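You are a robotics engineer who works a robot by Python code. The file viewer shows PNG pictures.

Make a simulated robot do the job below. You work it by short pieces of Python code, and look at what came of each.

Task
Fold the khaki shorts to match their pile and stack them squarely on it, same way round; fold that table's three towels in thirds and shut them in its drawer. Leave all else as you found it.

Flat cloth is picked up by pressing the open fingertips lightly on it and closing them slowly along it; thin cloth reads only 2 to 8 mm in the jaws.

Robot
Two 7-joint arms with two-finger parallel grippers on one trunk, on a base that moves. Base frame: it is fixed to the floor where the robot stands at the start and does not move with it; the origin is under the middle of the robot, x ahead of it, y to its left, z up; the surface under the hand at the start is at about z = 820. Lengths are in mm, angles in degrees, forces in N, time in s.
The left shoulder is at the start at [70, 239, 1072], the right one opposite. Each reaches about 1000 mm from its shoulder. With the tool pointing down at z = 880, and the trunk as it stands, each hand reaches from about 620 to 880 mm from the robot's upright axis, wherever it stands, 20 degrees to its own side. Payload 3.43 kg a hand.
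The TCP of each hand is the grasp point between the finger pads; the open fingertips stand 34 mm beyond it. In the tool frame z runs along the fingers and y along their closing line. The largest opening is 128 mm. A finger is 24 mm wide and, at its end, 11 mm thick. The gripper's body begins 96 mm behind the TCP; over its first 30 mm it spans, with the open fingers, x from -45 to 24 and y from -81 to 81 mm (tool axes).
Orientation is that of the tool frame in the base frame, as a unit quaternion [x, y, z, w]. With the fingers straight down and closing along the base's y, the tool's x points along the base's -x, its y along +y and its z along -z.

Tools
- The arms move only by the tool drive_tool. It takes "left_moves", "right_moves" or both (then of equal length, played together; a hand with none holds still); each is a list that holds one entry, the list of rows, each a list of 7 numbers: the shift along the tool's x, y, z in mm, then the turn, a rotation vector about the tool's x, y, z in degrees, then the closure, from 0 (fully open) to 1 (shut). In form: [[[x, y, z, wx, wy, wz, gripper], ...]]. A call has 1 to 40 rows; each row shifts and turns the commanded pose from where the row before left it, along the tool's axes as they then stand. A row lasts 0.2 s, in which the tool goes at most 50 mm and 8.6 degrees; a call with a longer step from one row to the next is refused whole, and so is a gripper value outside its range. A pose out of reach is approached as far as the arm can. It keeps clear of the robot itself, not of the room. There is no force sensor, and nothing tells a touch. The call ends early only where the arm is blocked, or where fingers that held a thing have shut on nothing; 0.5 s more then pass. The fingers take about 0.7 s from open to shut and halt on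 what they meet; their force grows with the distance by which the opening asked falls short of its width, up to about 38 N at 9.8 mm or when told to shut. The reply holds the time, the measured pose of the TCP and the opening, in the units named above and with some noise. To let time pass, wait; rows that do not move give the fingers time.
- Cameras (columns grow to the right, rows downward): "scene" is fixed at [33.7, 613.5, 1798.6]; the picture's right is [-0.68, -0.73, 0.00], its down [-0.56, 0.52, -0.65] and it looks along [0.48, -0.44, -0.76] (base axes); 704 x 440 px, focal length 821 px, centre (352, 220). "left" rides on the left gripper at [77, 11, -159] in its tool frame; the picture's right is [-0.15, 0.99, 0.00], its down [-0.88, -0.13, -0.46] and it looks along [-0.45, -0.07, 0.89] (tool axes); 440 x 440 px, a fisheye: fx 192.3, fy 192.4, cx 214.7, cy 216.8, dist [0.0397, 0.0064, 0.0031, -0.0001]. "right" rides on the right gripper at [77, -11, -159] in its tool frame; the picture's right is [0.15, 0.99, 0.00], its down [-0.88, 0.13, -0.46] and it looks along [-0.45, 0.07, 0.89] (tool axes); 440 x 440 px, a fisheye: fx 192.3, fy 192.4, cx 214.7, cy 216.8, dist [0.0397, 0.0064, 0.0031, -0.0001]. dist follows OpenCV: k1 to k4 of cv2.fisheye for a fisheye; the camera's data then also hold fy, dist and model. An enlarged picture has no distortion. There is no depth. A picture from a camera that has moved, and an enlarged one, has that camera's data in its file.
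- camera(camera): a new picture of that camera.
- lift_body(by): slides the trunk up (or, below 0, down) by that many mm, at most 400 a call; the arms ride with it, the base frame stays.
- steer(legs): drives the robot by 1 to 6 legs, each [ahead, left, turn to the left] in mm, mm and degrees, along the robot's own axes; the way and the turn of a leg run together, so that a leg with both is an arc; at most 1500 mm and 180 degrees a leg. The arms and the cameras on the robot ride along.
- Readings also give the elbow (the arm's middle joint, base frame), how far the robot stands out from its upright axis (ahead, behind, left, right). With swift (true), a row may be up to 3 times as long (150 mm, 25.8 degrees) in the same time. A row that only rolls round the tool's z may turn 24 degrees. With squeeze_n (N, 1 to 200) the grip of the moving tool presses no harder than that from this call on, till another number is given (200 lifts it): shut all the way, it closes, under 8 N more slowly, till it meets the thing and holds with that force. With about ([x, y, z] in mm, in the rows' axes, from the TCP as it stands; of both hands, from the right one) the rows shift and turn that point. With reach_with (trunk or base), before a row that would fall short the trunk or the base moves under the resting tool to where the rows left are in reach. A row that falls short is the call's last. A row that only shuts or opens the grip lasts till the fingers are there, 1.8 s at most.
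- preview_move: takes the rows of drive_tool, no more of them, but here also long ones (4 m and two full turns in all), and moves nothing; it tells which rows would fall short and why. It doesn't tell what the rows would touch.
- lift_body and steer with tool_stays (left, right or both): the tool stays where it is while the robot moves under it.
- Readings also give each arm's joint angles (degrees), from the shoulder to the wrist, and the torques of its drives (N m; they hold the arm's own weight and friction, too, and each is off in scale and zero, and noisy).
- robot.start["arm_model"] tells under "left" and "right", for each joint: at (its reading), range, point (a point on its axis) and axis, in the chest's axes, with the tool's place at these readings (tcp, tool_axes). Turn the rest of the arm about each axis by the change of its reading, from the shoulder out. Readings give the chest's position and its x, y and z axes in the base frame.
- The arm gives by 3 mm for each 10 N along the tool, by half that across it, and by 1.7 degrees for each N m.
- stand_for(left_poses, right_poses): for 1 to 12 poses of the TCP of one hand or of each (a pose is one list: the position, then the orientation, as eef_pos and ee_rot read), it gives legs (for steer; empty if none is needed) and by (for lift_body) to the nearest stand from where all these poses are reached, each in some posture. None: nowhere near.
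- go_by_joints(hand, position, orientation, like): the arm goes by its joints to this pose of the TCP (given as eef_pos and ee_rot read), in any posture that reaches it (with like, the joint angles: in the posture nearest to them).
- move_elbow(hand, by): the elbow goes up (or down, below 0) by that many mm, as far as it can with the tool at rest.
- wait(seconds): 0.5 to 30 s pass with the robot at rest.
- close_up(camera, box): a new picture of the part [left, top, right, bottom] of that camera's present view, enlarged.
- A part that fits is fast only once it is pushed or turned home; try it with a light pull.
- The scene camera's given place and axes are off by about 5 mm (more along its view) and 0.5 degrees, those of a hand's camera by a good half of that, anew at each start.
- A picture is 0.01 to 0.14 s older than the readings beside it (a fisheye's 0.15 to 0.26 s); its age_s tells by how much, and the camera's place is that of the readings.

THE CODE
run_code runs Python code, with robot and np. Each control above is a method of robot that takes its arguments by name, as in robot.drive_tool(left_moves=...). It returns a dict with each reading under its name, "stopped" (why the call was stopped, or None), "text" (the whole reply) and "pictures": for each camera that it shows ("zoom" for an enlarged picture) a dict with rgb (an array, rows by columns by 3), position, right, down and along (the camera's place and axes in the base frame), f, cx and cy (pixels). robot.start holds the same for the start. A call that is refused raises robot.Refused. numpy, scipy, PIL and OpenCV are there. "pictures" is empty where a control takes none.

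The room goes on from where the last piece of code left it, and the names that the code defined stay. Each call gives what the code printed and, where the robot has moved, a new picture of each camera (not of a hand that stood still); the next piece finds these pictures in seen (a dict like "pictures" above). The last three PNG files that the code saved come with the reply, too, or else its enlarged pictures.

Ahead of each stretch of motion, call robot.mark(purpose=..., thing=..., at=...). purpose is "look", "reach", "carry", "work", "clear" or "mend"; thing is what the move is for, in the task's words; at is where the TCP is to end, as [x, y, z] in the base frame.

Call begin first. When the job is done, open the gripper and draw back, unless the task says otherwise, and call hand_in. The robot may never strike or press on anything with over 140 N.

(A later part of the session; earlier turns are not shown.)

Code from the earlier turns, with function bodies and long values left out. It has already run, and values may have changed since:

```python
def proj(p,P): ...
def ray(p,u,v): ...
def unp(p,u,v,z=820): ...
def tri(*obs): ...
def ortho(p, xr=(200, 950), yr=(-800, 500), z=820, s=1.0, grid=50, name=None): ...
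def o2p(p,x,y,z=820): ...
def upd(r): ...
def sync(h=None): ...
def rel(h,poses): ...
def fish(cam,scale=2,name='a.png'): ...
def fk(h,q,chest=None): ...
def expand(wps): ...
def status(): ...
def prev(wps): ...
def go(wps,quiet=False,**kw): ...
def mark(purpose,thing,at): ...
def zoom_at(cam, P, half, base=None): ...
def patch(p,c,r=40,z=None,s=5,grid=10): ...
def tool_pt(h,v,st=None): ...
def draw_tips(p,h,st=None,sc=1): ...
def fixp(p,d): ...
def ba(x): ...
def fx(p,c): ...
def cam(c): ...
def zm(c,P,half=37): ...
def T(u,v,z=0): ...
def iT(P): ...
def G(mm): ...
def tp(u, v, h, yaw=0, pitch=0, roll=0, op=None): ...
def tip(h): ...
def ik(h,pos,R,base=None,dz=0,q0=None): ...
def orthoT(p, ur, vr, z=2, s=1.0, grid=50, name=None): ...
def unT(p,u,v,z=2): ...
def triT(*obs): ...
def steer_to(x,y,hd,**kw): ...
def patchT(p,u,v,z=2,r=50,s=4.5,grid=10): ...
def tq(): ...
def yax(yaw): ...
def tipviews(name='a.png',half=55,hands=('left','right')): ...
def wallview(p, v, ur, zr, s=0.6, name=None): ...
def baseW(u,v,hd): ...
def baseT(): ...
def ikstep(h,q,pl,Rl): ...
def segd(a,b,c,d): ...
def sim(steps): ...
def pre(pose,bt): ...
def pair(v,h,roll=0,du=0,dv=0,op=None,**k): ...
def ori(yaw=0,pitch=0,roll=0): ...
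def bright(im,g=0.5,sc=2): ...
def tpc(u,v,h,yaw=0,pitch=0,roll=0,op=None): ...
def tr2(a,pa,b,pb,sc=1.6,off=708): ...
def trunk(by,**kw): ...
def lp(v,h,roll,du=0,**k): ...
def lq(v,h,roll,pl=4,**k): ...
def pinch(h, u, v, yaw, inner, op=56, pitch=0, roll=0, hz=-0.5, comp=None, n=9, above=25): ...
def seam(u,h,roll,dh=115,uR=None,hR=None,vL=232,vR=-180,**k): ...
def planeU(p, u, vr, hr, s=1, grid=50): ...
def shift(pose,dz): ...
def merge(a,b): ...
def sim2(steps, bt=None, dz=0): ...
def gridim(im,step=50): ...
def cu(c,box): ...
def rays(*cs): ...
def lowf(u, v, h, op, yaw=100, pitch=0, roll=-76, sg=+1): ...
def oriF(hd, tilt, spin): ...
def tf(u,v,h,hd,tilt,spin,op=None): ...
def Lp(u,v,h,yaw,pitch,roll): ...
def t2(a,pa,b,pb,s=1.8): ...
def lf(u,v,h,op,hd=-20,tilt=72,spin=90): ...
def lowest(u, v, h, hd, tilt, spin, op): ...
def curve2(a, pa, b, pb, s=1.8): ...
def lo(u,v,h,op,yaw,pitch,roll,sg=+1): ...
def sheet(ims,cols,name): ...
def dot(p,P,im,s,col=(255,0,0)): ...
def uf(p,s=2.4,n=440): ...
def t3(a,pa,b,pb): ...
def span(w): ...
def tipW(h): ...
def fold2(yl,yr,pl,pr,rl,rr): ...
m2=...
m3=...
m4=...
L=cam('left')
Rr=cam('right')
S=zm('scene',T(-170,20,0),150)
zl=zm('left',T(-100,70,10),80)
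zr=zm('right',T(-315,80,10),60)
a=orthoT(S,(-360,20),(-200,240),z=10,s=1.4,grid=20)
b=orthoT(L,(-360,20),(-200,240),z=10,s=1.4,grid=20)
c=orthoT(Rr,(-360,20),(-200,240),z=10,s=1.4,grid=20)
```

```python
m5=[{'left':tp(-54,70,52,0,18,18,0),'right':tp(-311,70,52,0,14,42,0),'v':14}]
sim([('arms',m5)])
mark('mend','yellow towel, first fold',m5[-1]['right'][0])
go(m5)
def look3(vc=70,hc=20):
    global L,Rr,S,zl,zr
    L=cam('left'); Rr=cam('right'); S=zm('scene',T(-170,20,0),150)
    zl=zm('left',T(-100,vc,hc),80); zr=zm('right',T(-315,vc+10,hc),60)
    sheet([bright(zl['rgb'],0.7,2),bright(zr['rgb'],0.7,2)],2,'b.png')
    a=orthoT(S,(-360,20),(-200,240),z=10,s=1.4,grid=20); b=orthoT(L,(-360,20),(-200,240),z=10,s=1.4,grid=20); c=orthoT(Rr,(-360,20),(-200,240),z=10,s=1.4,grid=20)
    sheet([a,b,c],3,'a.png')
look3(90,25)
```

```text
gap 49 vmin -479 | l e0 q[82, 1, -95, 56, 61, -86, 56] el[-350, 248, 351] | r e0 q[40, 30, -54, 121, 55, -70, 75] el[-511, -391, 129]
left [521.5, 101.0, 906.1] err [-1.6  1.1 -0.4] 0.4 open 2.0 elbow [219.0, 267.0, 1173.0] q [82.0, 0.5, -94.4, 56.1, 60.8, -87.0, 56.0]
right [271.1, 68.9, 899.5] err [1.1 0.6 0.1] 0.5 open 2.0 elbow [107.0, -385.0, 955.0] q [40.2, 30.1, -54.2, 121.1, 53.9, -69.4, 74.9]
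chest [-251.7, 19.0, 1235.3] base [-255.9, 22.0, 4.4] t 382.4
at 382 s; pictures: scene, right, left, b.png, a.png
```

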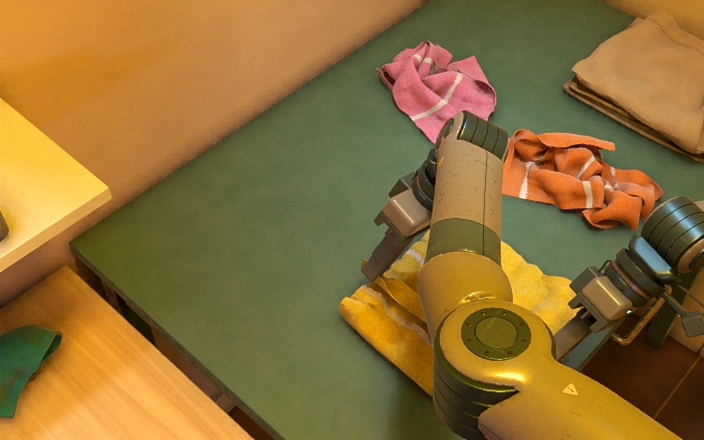

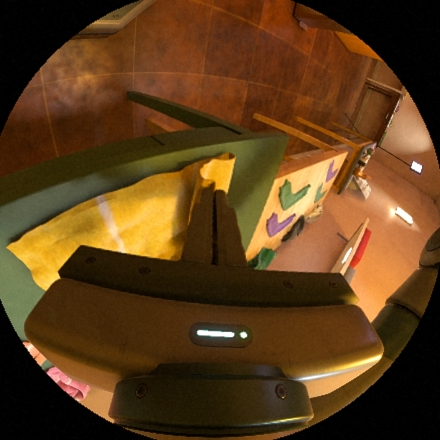

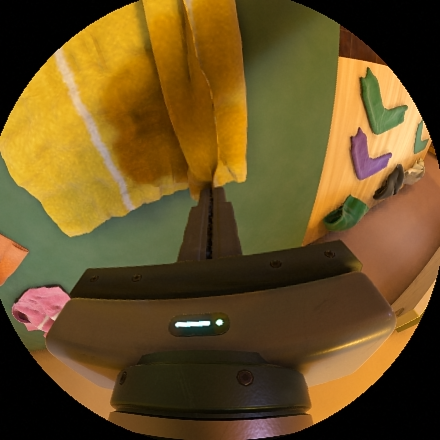

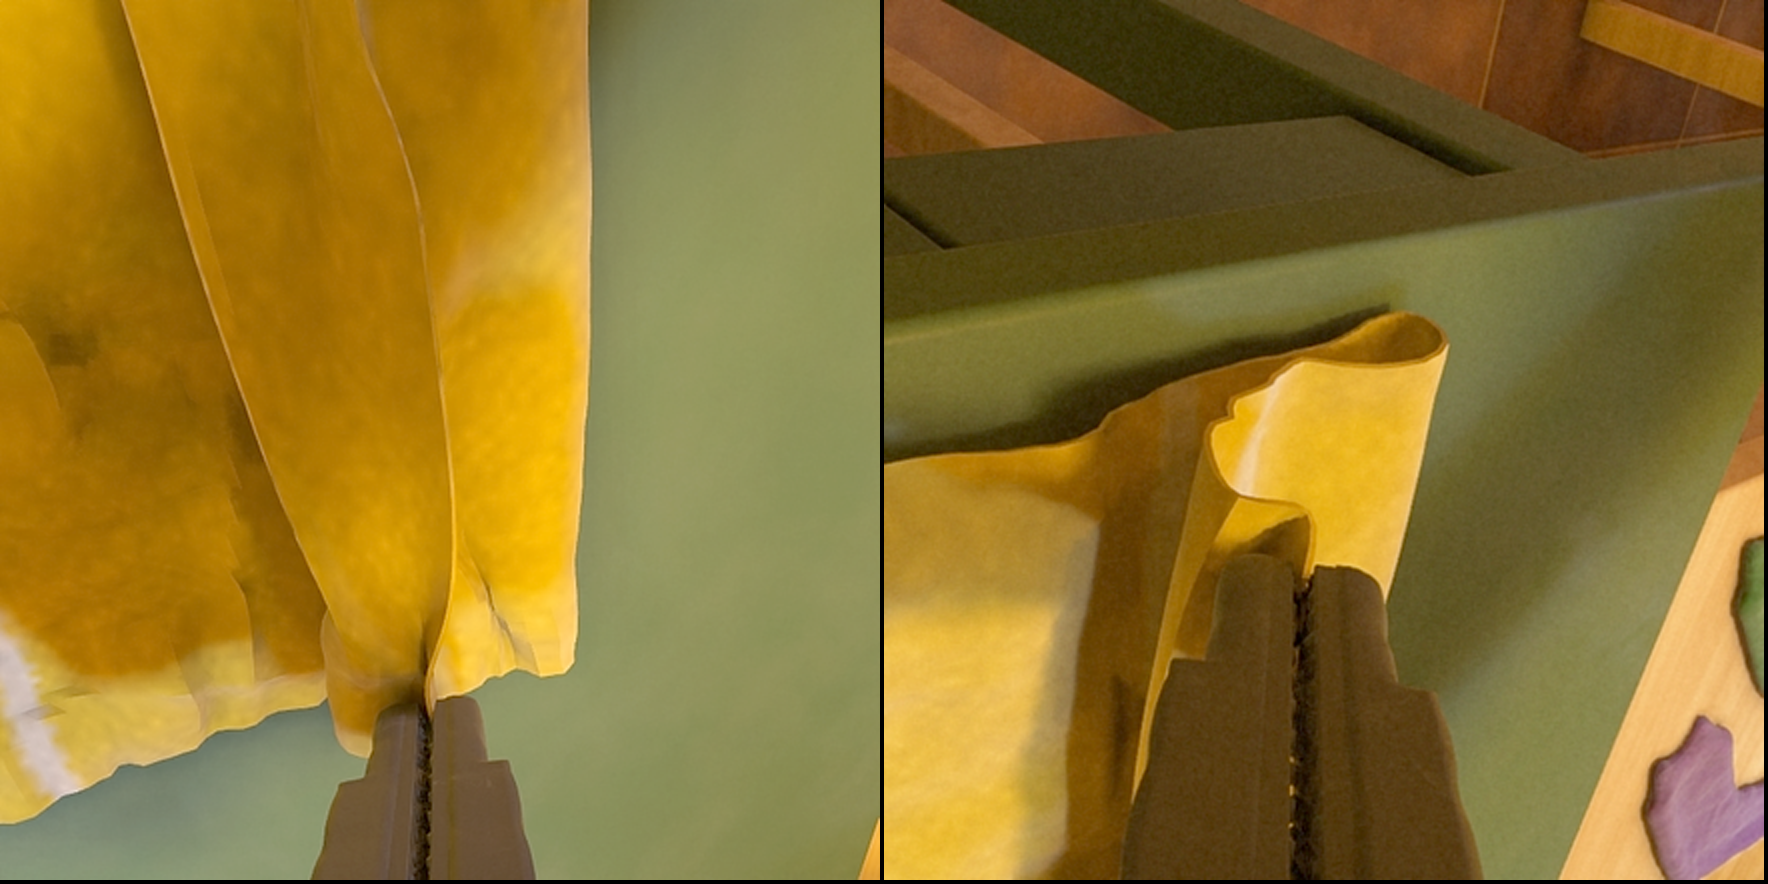

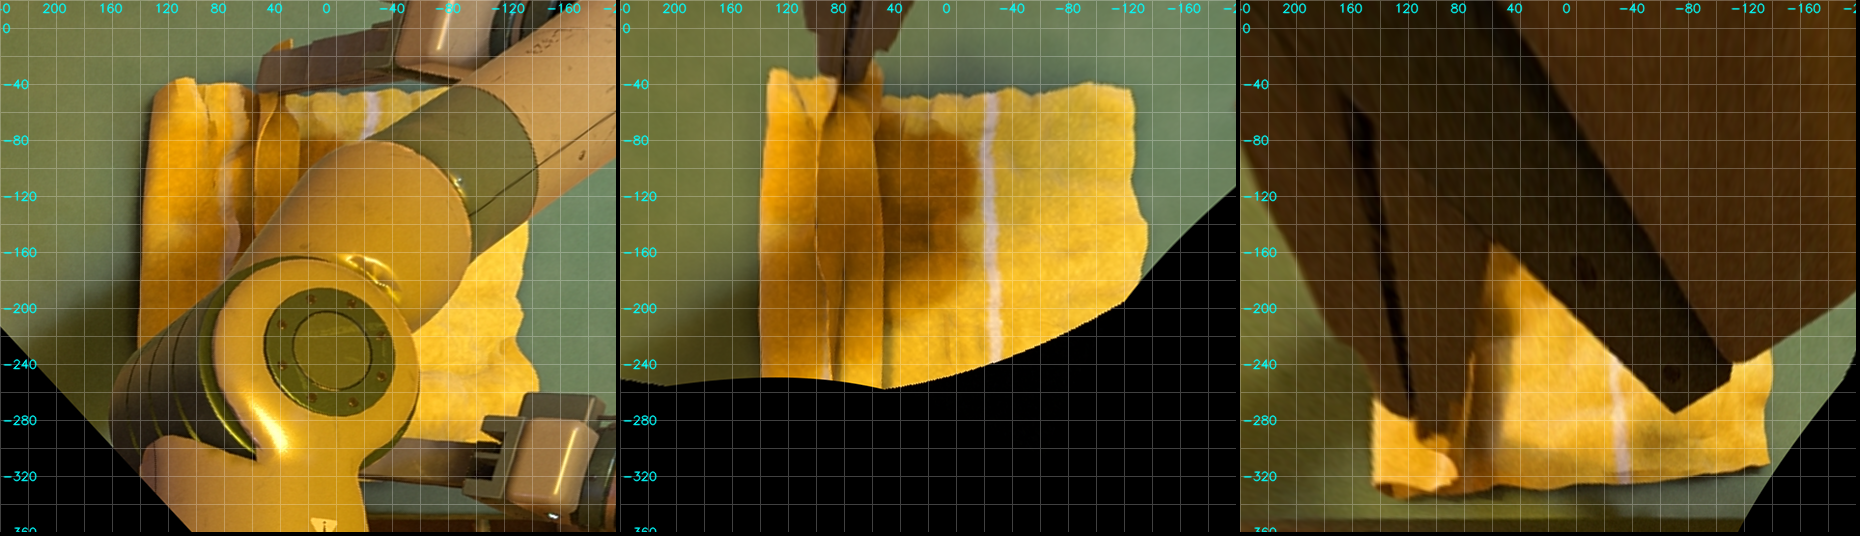

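```python
m6=[{'left':tp(-57,125,88,-2,18,12,0),'right':tp(-308,125,88,2,13,28,0),'v':24},
    {'left':tp(-58,195,80,-3,18,8,0),'right':tp(-308,195,80,2,13,18,0),'v':24},
    {'left':tp(-59,150,66,-2,19,14,0),'right':tp(-309,150,66,2,12,28,0),'v':20},
    {'left':tp(-60,92,40,0,20,26,0),'right':tp(-309,92,40,0,10,44,0),'v':20}]
sim([('arms',m6)])
```

```text
gap 74 vmin -435 | l e0 q[84, 13, -91, 70, 64, -86, 55] el[-351, 339, 368] | r e0 q[54, 17, -61, 116, 54, -89, 83] el[-427, -299, 177]
  gap 71 vmin -339 | l e0 q[83, 23, -89, 76, 65, -81, 51] el[-370, 413, 361] | r e0 q[59, 4, -67, 105, 51, -96, 86] el[-398, -199, 203]
  gap 67 vmin -343 | l e0 q[83, 15, -92, 72, 61, -85, 56] el[-356, 356, 357] | r e0 q[53, 14, -63, 113, 52, -87, 82] el[-429, -279, 167]
  gap 60 vmin -442 | l e0 q[81, 0, -98, 58, 57, -90, 57] el[-352, 245, 342] | r e0 q[41, 28, -55, 116, 59, -67, 71] el[-504, -377, 126]
at 382 s; pictures: none, as the robot has not moved
```

```python
m6=[{'left':tp(-57,125,88,-2,18,14,0),'right':tp(-308,125,88,2,13,32,0),'v':24},
    {'left':tp(-58,195,80,-3,18,14,0),'right':tp(-308,195,80,2,13,28,0),'v':24},
    {'left':tp(-59,150,64,-2,22,26,0),'right':tp(-309,150,64,2,12,42,0),'v':20},
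    {'left':tp(-60,88,36,0,26,44,0),'right':tp(-309,88,36,0,8,58,0),'v':18}]
m7=[{'left':tp(-60,88,36,0,26,44,8),'right':tp(-309,88,36,0,8,58,8),'n':3},{'left':tp(-60,50,40,0,28,38,10),'right':tp(-309,50,40,0,8,55,10),'v':14},{'left':tp(-62,10,36,0,28,30,16),'right':tp(-309,10,36,0,8,48,16),'v':16}]
sim([('arms',m6+m7)]); prev(m6+m7)
```

```text
gap 74 vmin -431 | l e0 q[84, 12, -92, 69, 63, -87, 55] el[-350, 331, 370] | r e0 q[52, 19, -59, 117, 55, -85, 82] el[-438, -312, 167]
  gap 72 vmin -357 | l e0 q[84, 20, -92, 75, 63, -85, 52] el[-363, 393, 367] | r e0 q[54, 8, -64, 109, 50, -88, 85] el[-416, -234, 175]
  gap 56 vmin -384 | l e0 q[83, 10, -98, 71, 55, -90, 58] el[-350, 318, 359] | r e0 q[45, 20, -58, 115, 54, -73, 77] el[-470, -320, 132]
  gap 33 vmin -467 | l e0 q[79, -9, -108, 50, 49, -95, 55] el[-365, 179, 325] | r e0 q[34, 31, -51, 112, 72, -53, 56] el[-546, -402, 107]
  gap 33 vmin -467 | l e0 q[79, -9, -108, 50, 49, -95, 55] el[-365, 179, 325] | r e0 q[34, 31, -51, 112, 72, -53, 56] el[-546, -402, 107]
  gap 34 vmin -494 | l e0 q[80, -10, -106, 51, 49, -93, 58] el[-365, 174, 331] | r e0 q[35, 35, -50, 114, 74, -55, 56] el[-550, -430, 124]
  gap 32 vmin -516 | l e0 q[80, -11, -102, 51, 50, -89, 60] el[-367, 166, 331] | r e0 q[37, 39, -50, 116, 73, -60, 58] el[-547, -452, 146]
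24 rows: every row is in reach
at 382 s; pictures: scene
```

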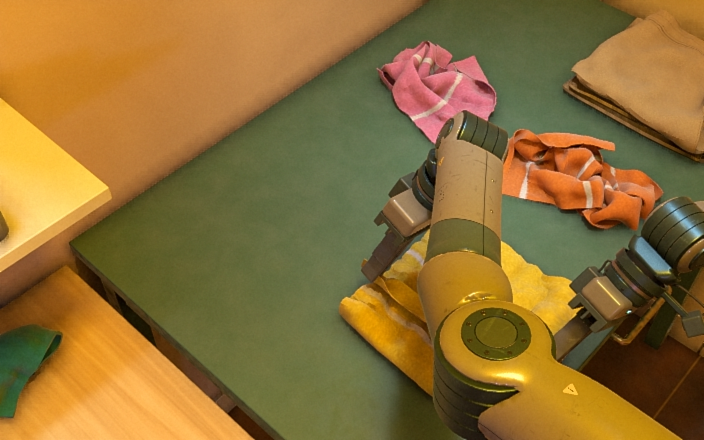

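```python
go(m6); look3(100,20)
```

```text
left [511.1, 107.4, 883.0] err [-1.1  1.6 -0.2] 0.2 open 2.0 elbow [209.0, 199.0, 1147.0] q [79.1, -8.8, -107.5, 50.3, 47.5, -95.7, 55.3]
right [275.5, 80.2, 875.4] err [ 0.9 -0.  -0.1] 0.2 open 2.0 elbow [73.0, -396.0, 931.0] q [33.6, 31.2, -50.5, 111.3, 72.1, -52.8, 56.0]
chest [-251.9, 18.8, 1235.2] base [-255.9, 22.0, 4.4] t 386.2
at 386 s; pictures: scene, right, left, b.png, a.png
```

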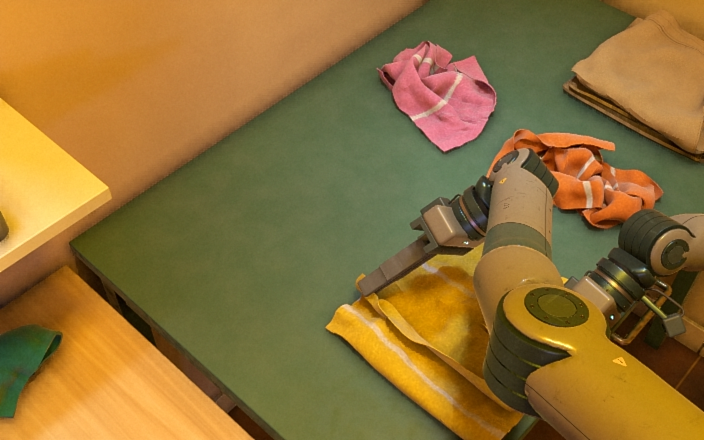

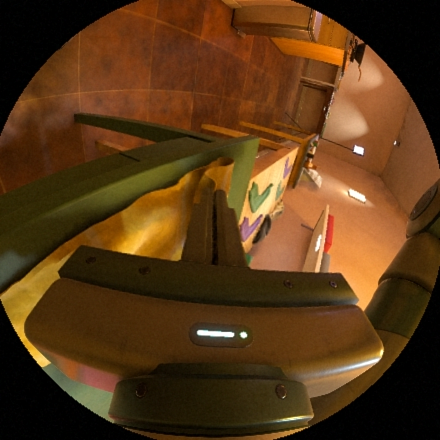

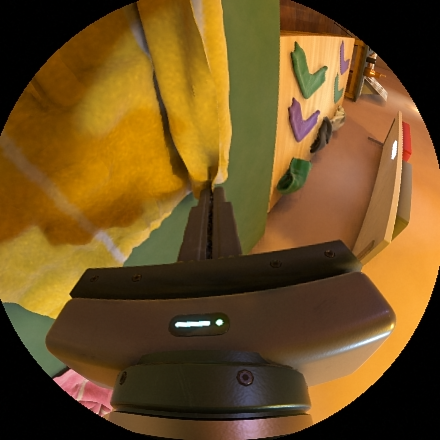

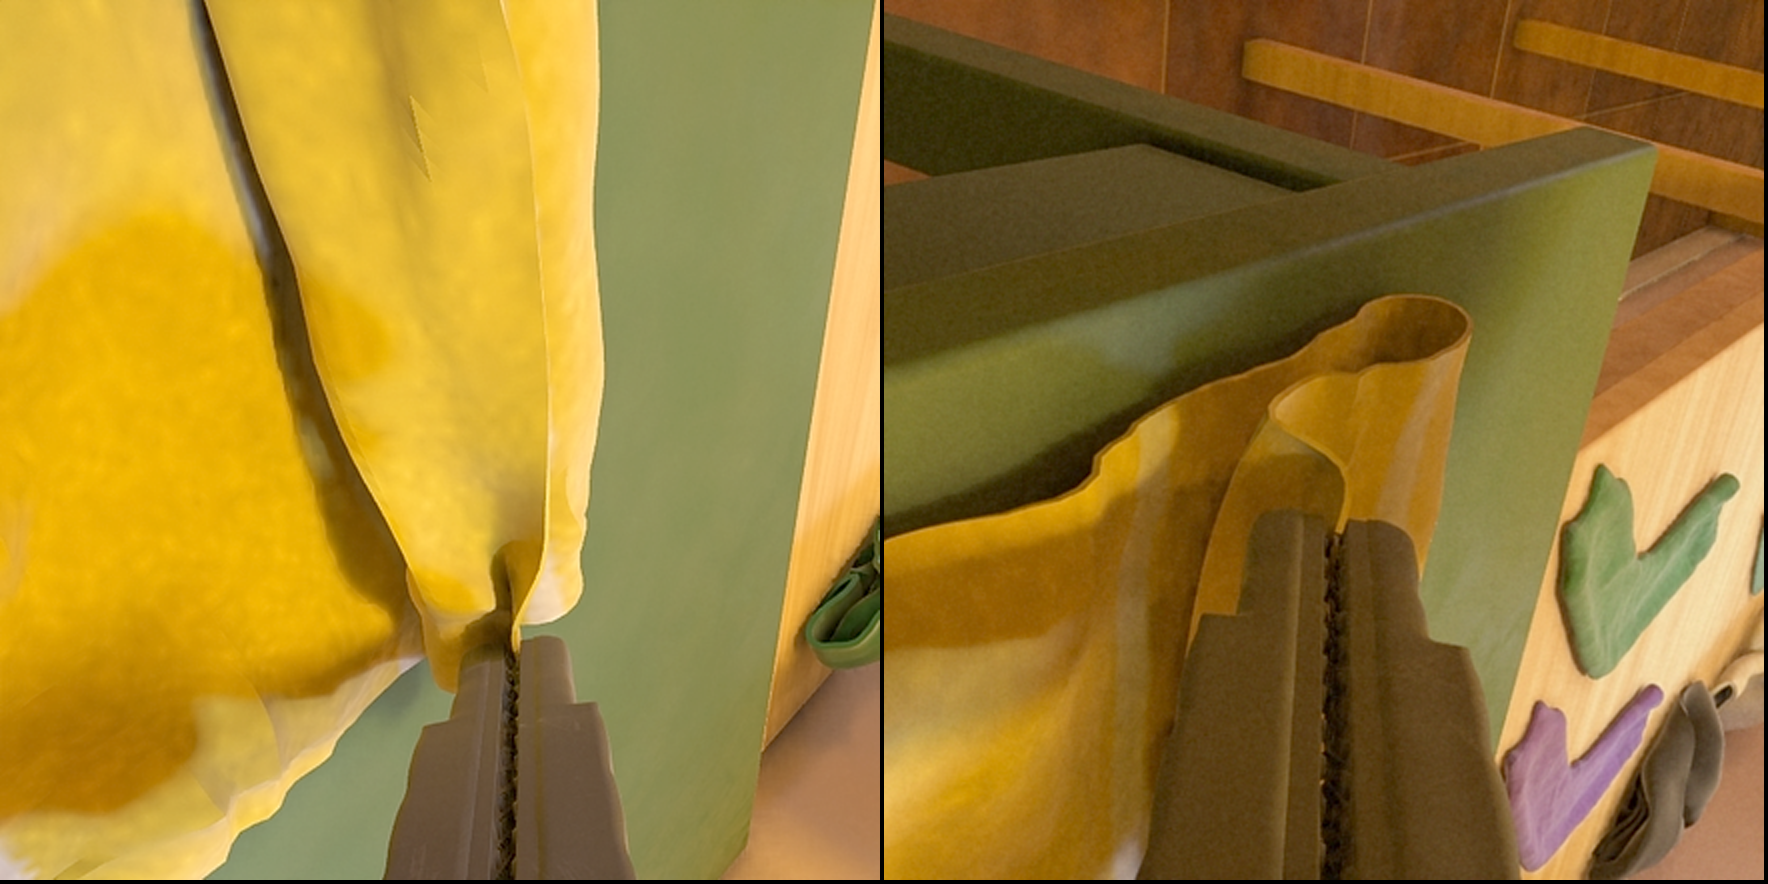

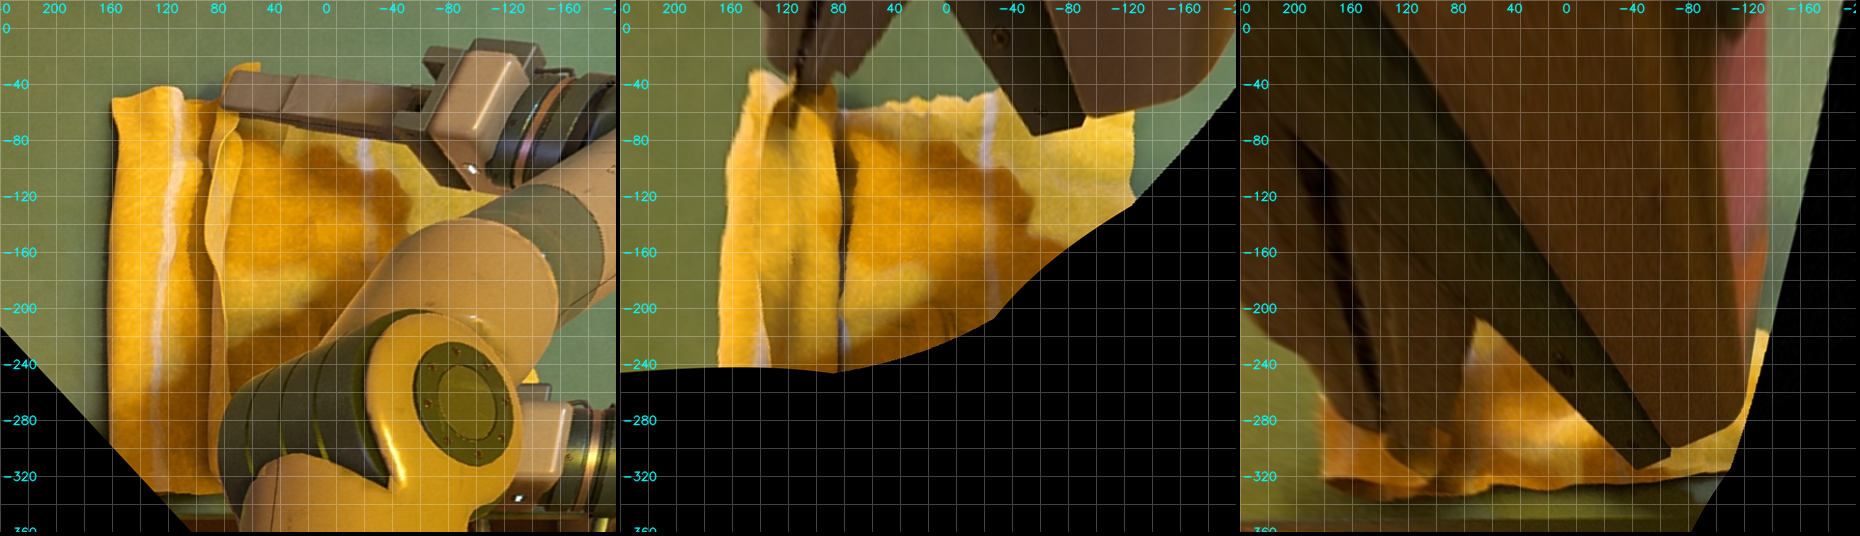

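```python
m7=[{'left':tp(-60,84,36,0,26,44,13),'right':tp(-309,84,36,0,8,58,13),'n':3},{'left':tp(-60,52,36,0,28,40,13),'right':tp(-309,52,36,0,8,56,13),'v':12}]
mark('work','yellow towel, first fold',m7[-1]['right'][0])
go(m7); look3(80,15)
```

```text
left [513.0, 73.7, 884.6] err [-0.8  1.9 -0. ] 0.4 open 13.0 elbow [208.0, 183.0, 1150.0] q [79.5, -10.9, -106.8, 49.2, 48.7, -93.2, 57.3]
right [277.4, 44.7, 876.0] err [ 0.1 -0.2 -0.5] 0.3 open 12.8 elbow [66.0, -423.0, 943.0] q [33.5, 35.3, -49.4, 112.7, 74.8, -53.8, 54.4]
chest [-252.0, 18.2, 1234.7] base [-255.9, 22.0, 4.4] t 388.6
at 389 s; pictures: scene, right, left, b.png, a.png
```

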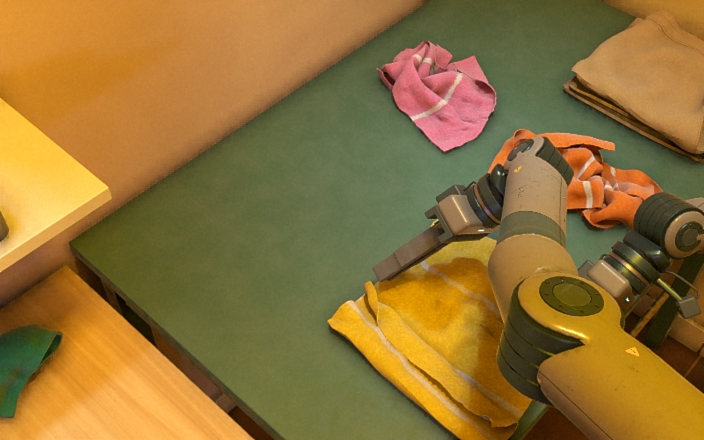

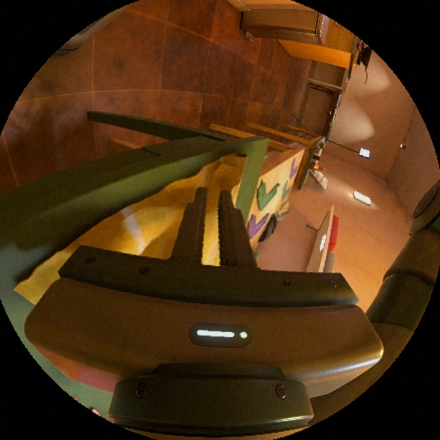

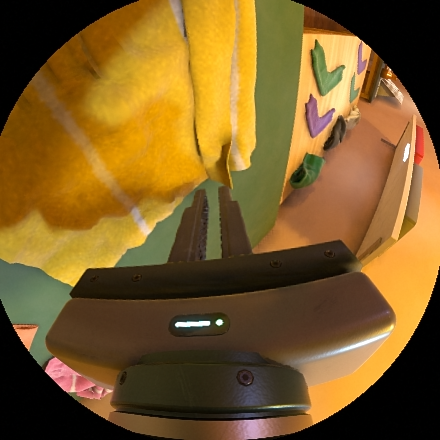

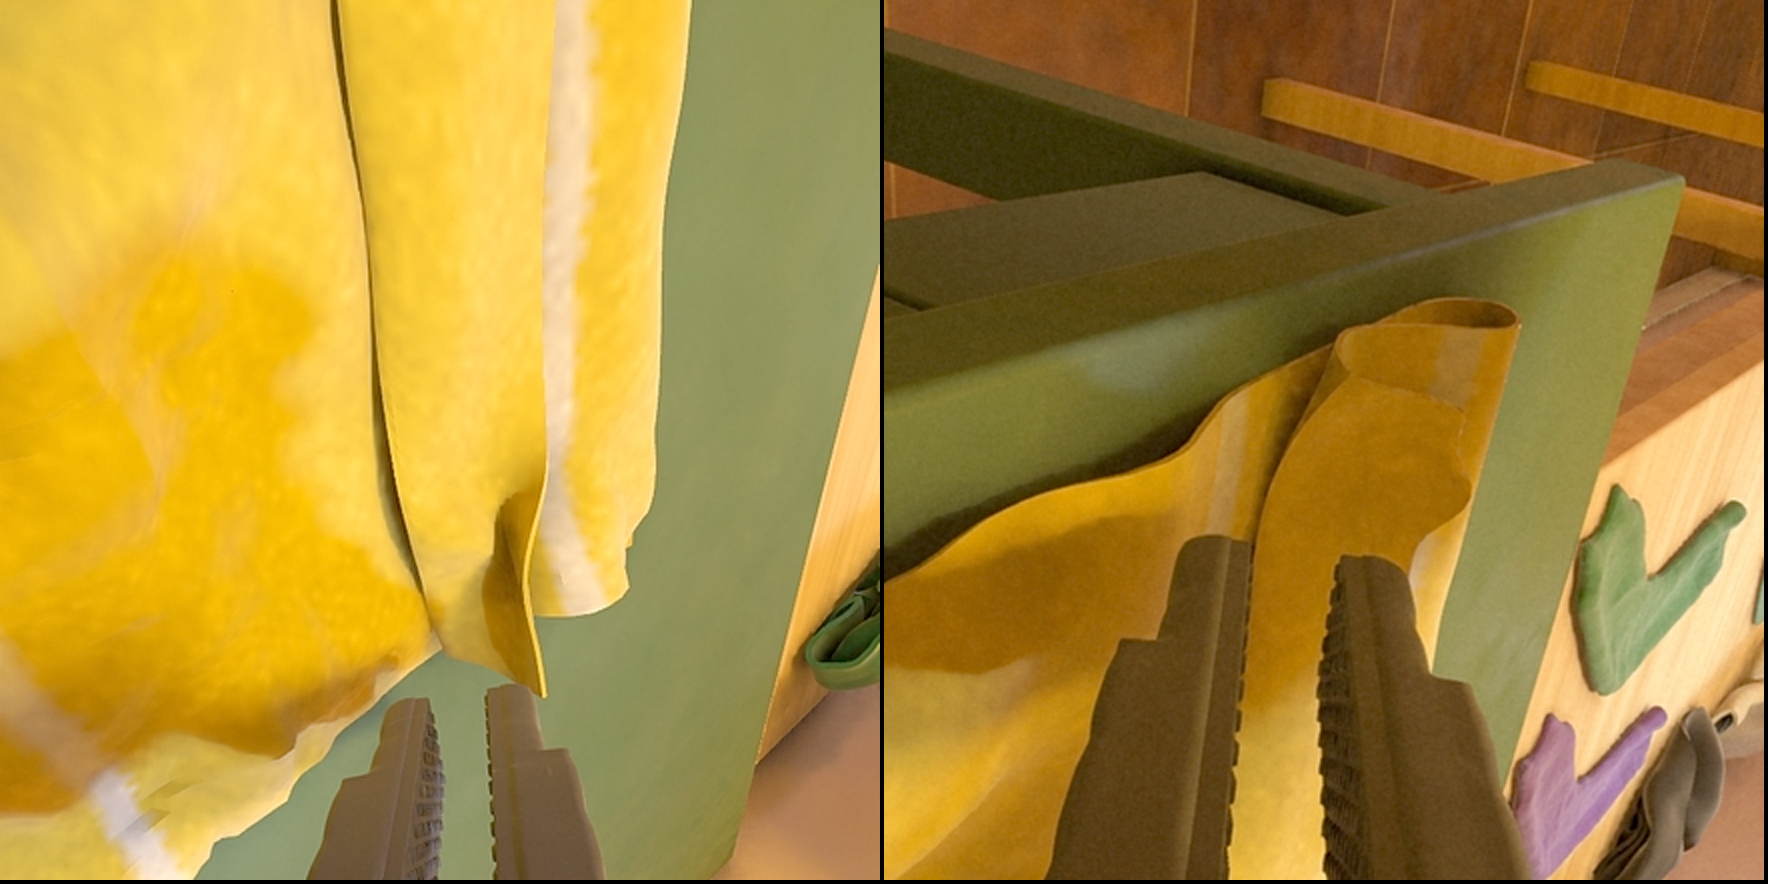

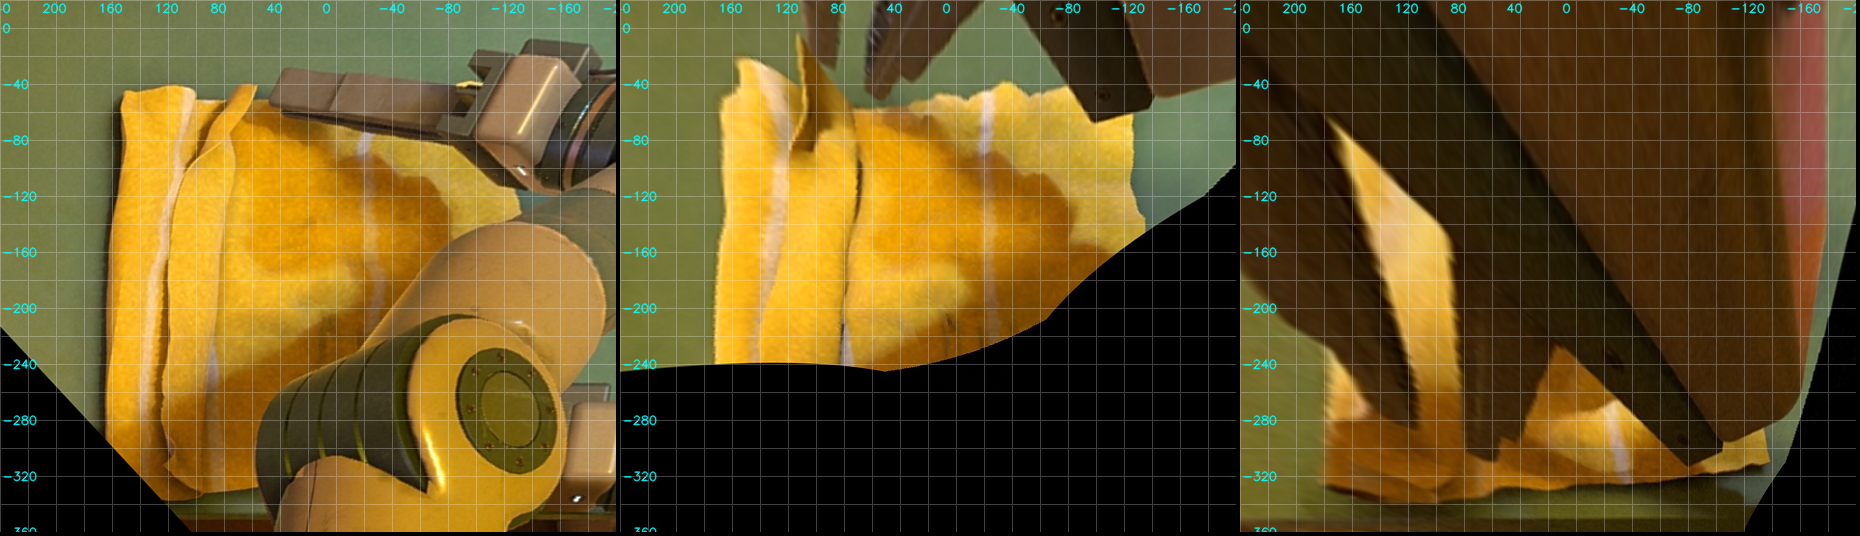

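```python
S2=zm('scene',T(-190,100,10),100); S3=zm('scene',T(-80,100,10),45); S4=zm('scene',T(-290,100,10),45)
sheet([bright(S2['rgb'],0.9,2)],1,'a.png'); sheet([bright(S3['rgb'],0.9,1.4),bright(S4['rgb'],0.9,1.4)],2,'b.png')
```

```text
at 389 s; pictures: a.png, b.png
```

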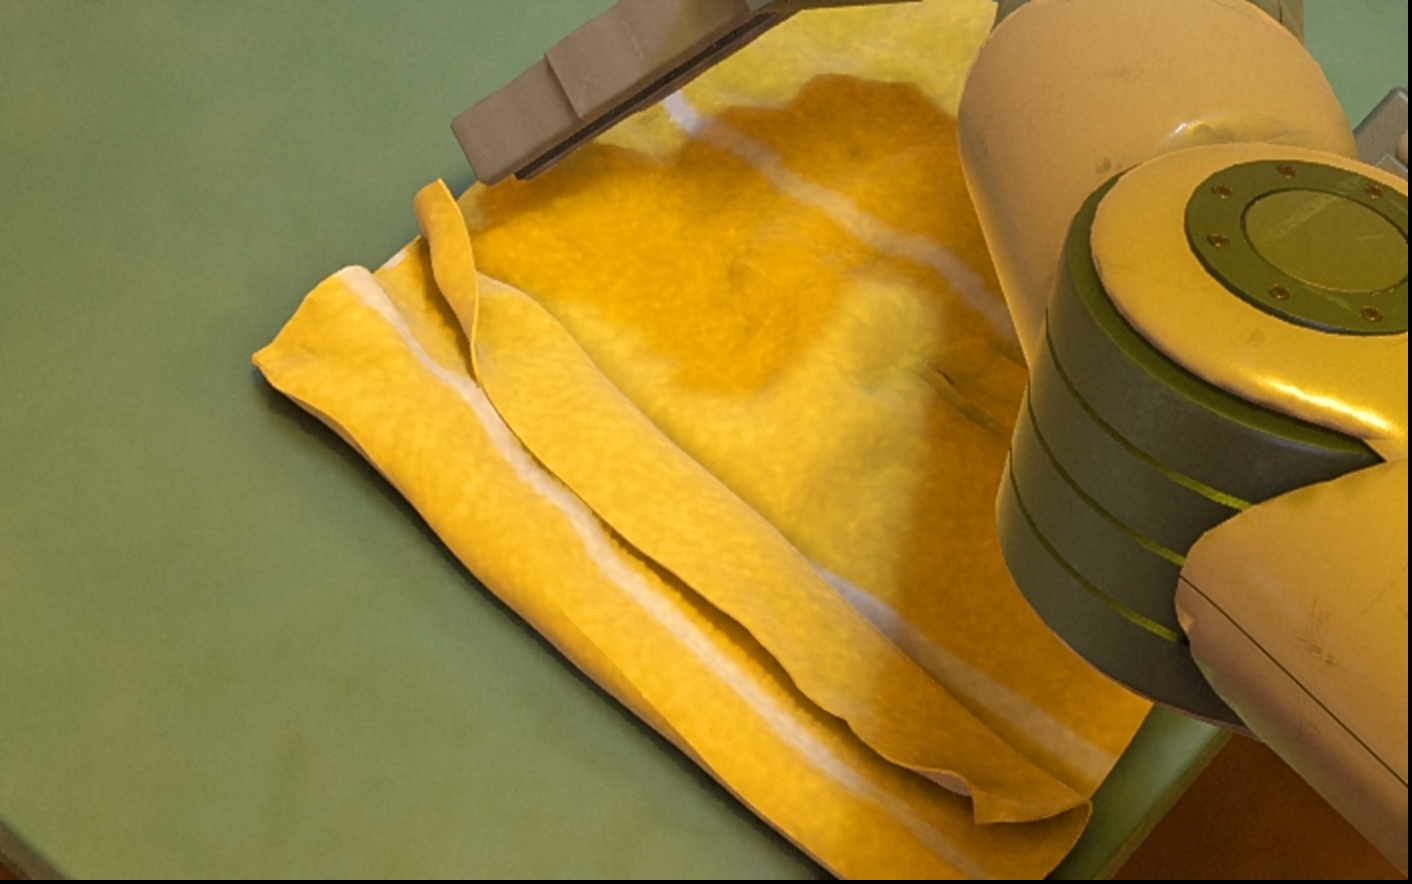

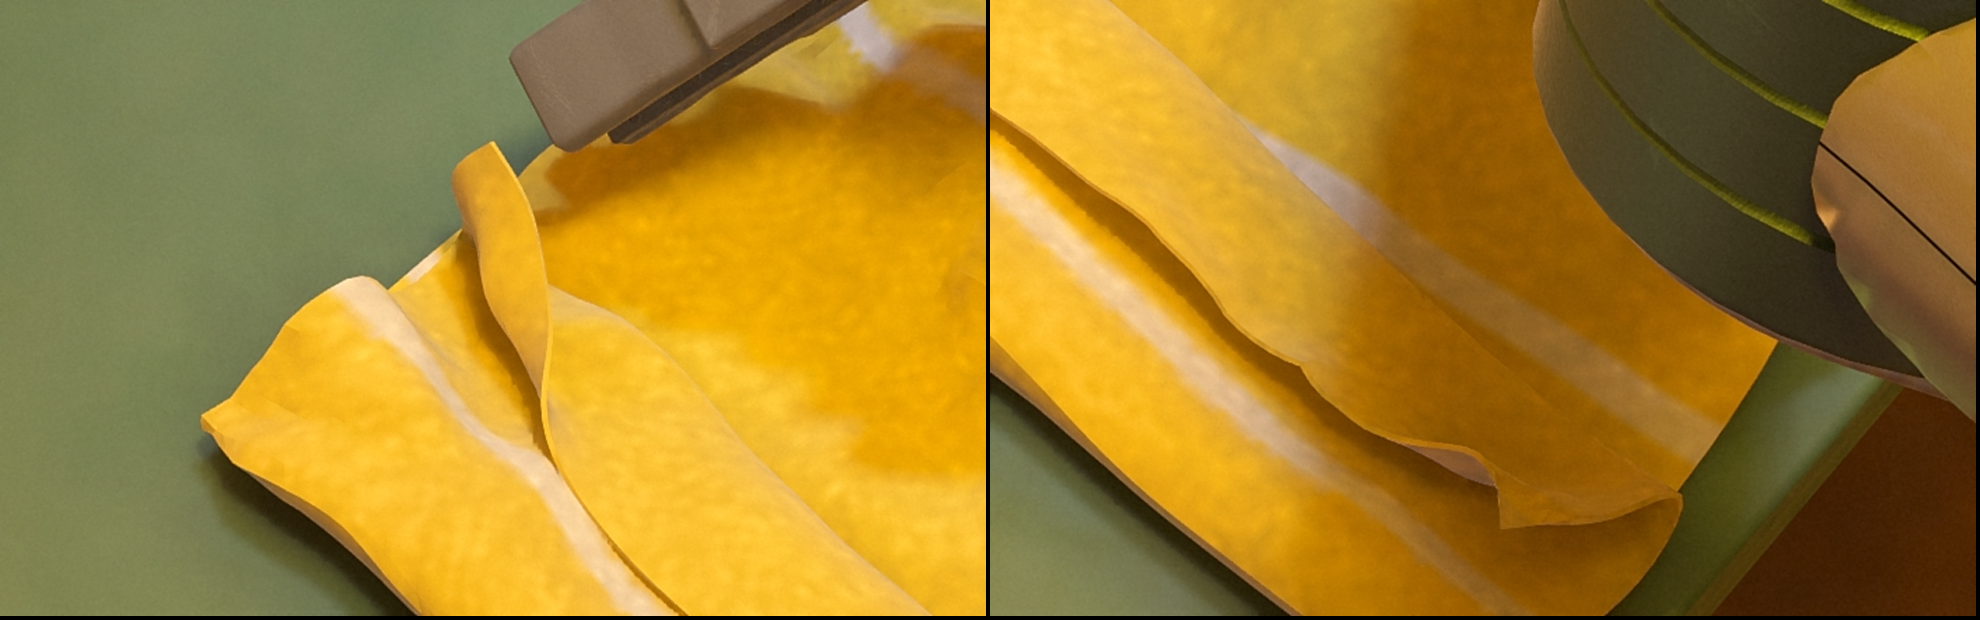

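```python
print('near corner',t3(S4,(514/1.4,528/1.4),zr,(581/2,408/2)))
print('near belly',t3(S4,(690/1.4,497/1.4),zr,(458/2,345/2)))
print('near bump',t3(S4,(490/1.4,457/1.4),zr,(586/2,490/2)))
print('far corner',t3(S3,(493/1.4,143/1.4),zl,(545/2,696/2)))
edgeS=[(443,180),(470,240),(478,300),(472,350),(490,405),(540,462),(600,520),(680,580),(750,630),(800,690),(848,720),(900,765),(960,775),(977,823)]
edgeL=[(545,696),(530,640),(525,580),(545,470),(543,400),(548,300),(552,150),(555,0)]
for r in curve2(zl,edgeL,S2,edgeS,s=2): print(r)
strS=[(350,275),(420,355),(470,390),(530,470),(580,525),(600,560),(700,650),(830,765),(960,860)]
strL=[(575,600),(555,480),(560,400),(565,200),(575,0)]
for r in curve2(zl,strL,S2,strS,s=2): print('stripe',r)
```

```text
near corner ([-318.0, 132.0, 25.0], 2.4)
near belly ([-335.0, 98.0, 13.0], 1.5)
near bump ([-306.0, 126.0, 32.0], 0.6)
far corner ([-60.0, 78.0, 47.0], 0.5)
([-60.0, 78.0, 48.0], 0.6)
([-72.0, 81.0, 40.0], 0.4)
([-83.0, 88.0, 33.0], 0.2)
([-100.0, 106.0, 24.0], 0.2)
([-112.0, 113.0, 18.0], 0.5)
([-132.0, 118.0, 15.0], 0.3)
([-158.0, 122.0, 15.0], 0.4)
([-179.0, 123.0, 16.0], 0.1)
stripe ([-54.0, 114.0, 25.0], 0.3)
stripe ([-88.0, 117.0, 17.0], 0.5)
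stripe ([-110.0, 118.0, 19.0], 0.3)
stripe ([-148.0, 126.0, 15.0], 0.1)
stripe ([-177.0, 133.0, 12.0], 0.1)
at 389 s; pictures: none, as the robot has not moved
```

```python
s1=[{'left':tpc(-75,70,72,0,22,24,0),'right':tpc(-303,80,70,0,8,32,0),'v':30},
    {'left':tpc(-92,128,60,-2,16,-4,0),'right':tpc(-297,152,55,0,6,-22,0),'v':30},
    {'left':tpc(-92,126,26,-2,14,-10,0),'right':tpc(-297,152,22,0,4,-35,0),'v':16}]
s2=[{'left':tpc(-92,118,24,-2,14,-10,0),'right':tpc(-297,130,15,0,4,-35,0),'v':11},
    {'left':tpc(-92,104,28,-2,14,-6,0),'right':tpc(-297,119,31,0,4,-28,0),'v':11},
    {'left':tpc(-92,90,29,-2,14,0,0),'right':tpc(-297,103,37,0,4,-18,0),'v':11},
    {'left':tpc(-92,70,24,-2,14,6,0),'right':tpc(-297,80,29,0,4,-4,0),'v':12},
    {'left':tpc(-92,40,17,-2,14,10,0),'right':tpc(-297,48,16,0,4,10,0),'v':14}]
sim([('arms',s1+s2)]); prev(s1+s2)
```

```text
gap 25 vmin -476 | l e0 q[83, 1, -97, 65, 57, -92, 61] el[-349, 253, 356] | r e0 q[51, 25, -59, 115, 62, -81, 77] el[-450, -357, 174]
  gap -42 vmin -388 | l e0 q[78, 23, -84, 80, 68, -77, 57] el[-376, 413, 329] | r e0 q[74, -12, -87, 75, 66, -113, 84] el[-377, -82, 302]
  gap -50 vmin -267 | l e0 q[74, 24, -82, 77, 71, -72, 53] el[-385, 422, 303] | r e0 q[75, -22, -100, 57, 71, -113, 78] el[-402, -14, 310]
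  gap -43 vmin -267 | l e0 q[74, 23, -82, 77, 70, -72, 53] el[-383, 415, 302] | r e0 q[75, -18, -100, 62, 71, -113, 80] el[-392, -38, 304]
  gap -47 vmin -267 | l e0 q[75, 20, -84, 76, 69, -75, 55] el[-373, 392, 310] | r e0 q[77, -12, -95, 73, 72, -111, 84] el[-373, -85, 313]
  gap -44 vmin -267 | l e0 q[77, 15, -87, 73, 66, -79, 57] el[-363, 359, 319] | r e0 q[76, -3, -91, 85, 72, -106, 87] el[-360, -148, 310]
  gap -28 vmin -300 | l e0 q[78, 10, -89, 69, 64, -82, 58] el[-356, 316, 323] | r e0 q[73, 9, -86, 97, 70, -97, 87] el[-364, -236, 290]
  gap -3 vmin -392 | l e0 q[78, 3, -91, 62, 63, -84, 59] el[-354, 269, 322] | r e0 q[68, 21, -82, 106, 68, -85, 83] el[-392, -328, 261]
29 rows: every row is in reach
at 389 s; pictures: scene
```

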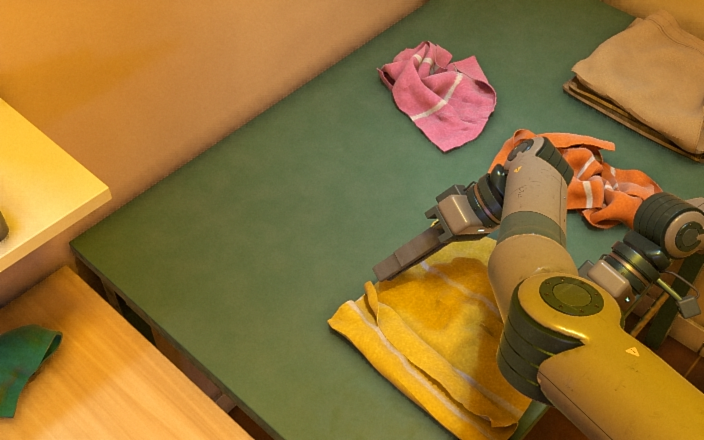

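```python
def sweep(pl,pr,rl,rr,ul=-82):
    s1=[{'left':tpc(-70,72,74,0,(22+pl)/2+4,14,0),'right':tpc(-303,76,70,0,10,36,0),'v':30},
        {'left':tpc(ul,130,62,-2,pl,rl*0.7,0),'right':tpc(-297,150,55,0,pr,rr*0.4,0),'v':30},
        {'left':tpc(ul,134,32,-2,pl,rl,0),'right':tpc(-297,152,22,0,pr,rr,0),'v':16}]
    s2=[{'left':tpc(ul,118,29,-2,pl,rl,0),'right':tpc(-297,130,15,0,pr,rr,0),'v':11},
        {'left':tpc(ul,104,29,-2,pl,rl*0.9,0),'right':tpc(-297,119,31,0,pr,rr*0.8,0),'v':11},
        {'left':tpc(ul,90,29,-2,pl,rl*0.7,0),'right':tpc(-297,103,37,0,pr,rr*0.5,0),'v':11},
        {'left':tpc(ul,70,24,-2,pl,rl*0.4,0),'right':tpc(-297,80,29,0,pr,0,0),'v':12},
        {'left':tpc(ul,40,17,-2,pl,0,0),'right':tpc(-297,48,16,0,pr,14,0),'v':14}]
    return s1,s2
for a in [(6,8,-34,-26),(2,10,-36,-22)]:
    print(a); s1,s2=sweep(*a); sim([('arms',s1+s2)])
```

```text
(6, 8, -34, -26)
  gap 37 vmin -483 | l e0 q[82, 5, -91, 65, 62, -88, 59] el[-349, 284, 355] | r e0 q[48, 27, -57, 118, 60, -77, 76] el[-468, -372, 162]
  gap 54 vmin -403 | l e0 q[72, 25, -72, 67, 87, -74, 36] el[-388, 427, 301] | r e0 q[68, -5, -78, 87, 58, -112, 84] el[-378, -132, 260]
  gap 12 vmin -267 | l e0 q[66, 26, -67, 63, 93, -69, 27] el[-405, 440, 265] | r e0 q[71, -14, -90, 71, 61, -113, 82] el[-389, -64, 282]
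  gap 15 vmin -267 | l e0 q[66, 25, -68, 63, 93, -68, 28] el[-402, 430, 263] | r e0 q[71, -11, -91, 75, 61, -114, 83] el[-383, -87, 276]
  gap 26 vmin -267 | l e0 q[68, 23, -70, 63, 90, -69, 32] el[-394, 418, 270] | r e0 q[71, -6, -87, 83, 62, -113, 85] el[-374, -122, 278]
  gap 46 vmin -267 | l e0 q[71, 20, -74, 64, 85, -71, 37] el[-382, 396, 285] | r e0 q[70, 0, -84, 92, 62, -109, 87] el[-369, -172, 272]
  gap 65 vmin -316 | l e0 q[74, 14, -79, 61, 79, -75, 43] el[-366, 352, 303] | r e0 q[67, 11, -79, 102, 61, -100, 86] el[-380, -252, 248]
  gap 71 vmin -404 | l e0 q[77, 4, -86, 53, 74, -81, 47] el[-355, 272, 321] | r e0 q[60, 23, -74, 110, 60, -87, 82] el[-416, -340, 218]
(2, 10, -36, -22)
  gap 38 vmin -483 | l e0 q[82, 4, -91, 62, 63, -89, 57] el[-349, 277, 355] | r e0 q[48, 27, -57, 118, 60, -77, 76] el[-468, -372, 162]
  gap 64 vmin -404 | l e0 q[73, 22, -71, 60, 90, -78, 31] el[-382, 411, 301] | r e0 q[68, -4, -78, 90, 56, -111, 85] el[-379, -140, 256]
  gap 30 vmin -267 | l e0 q[67, 24, -65, 56, 97, -73, 21] el[-398, 422, 265] | r e0 q[69, -12, -87, 77, 57, -114, 83] el[-388, -84, 266]
  gap 33 vmin -267 | l e0 q[67, 22, -66, 56, 96, -73, 22] el[-395, 413, 263] | r e0 q[68, -9, -87, 81, 56, -114, 84] el[-384, -106, 259]
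  gap 47 vmin -267 | l e0 q[68, 21, -68, 57, 94, -73, 26] el[-388, 401, 270] | r e0 q[69, -5, -84, 87, 57, -113, 85] el[-378, -136, 260]
  gap 62 vmin -267 | l e0 q[71, 18, -72, 57, 89, -74, 32] el[-377, 380, 285] | r e0 q[68, 1, -81, 95, 58, -110, 86] el[-375, -180, 253]
  gap 77 vmin -314 | l e0 q[74, 12, -78, 55, 83, -78, 38] el[-363, 335, 304] | r e0 q[64, 11, -77, 104, 57, -102, 86] el[-387, -249, 232]
  gap 90 vmin -402 | l e0 q[78, 1, -85, 45, 77, -83, 42] el[-355, 249, 324] | r e0 q[58, 22, -72, 112, 56, -89, 81] el[-424, -337, 202]
at 389 s; pictures: none, as the robot has not moved
```

```python
s1,s2=sweep(2,10,-36,-22)
mark('mend','yellow towel, back-folded edge',s2[-1]['right'][0])
go(s1+s2[:1])
zl=zm('left',T(-85,100,20),60); zr=zm('right',T(-305,115,20),50)
sheet([bright(zl['rgb'],0.7,2),bright(zr['rgb'],0.7,2)],2,'b.png')
```

```text
left [497.8, 177.6, 876.5] err [-1.4  1.3  0. ] 0.1 open 0.0 elbow [161.0, 429.0, 1085.0] q [66.5, 22.5, -65.1, 56.6, 95.5, -72.6, 22.9]
right [279.0, 164.4, 865.6] err [-0.1  0.5 -0.4] 0.3 open 0.0 elbow [231.0, -87.0, 1144.0] q [78.2, -8.6, -99.5, 81.7, 69.5, -102.8, 90.0]
chest [-251.5, 21.6, 1234.5] base [-255.9, 22.0, 4.4] t 393.1
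at 393 s; pictures: scene, right, left, b.png
```

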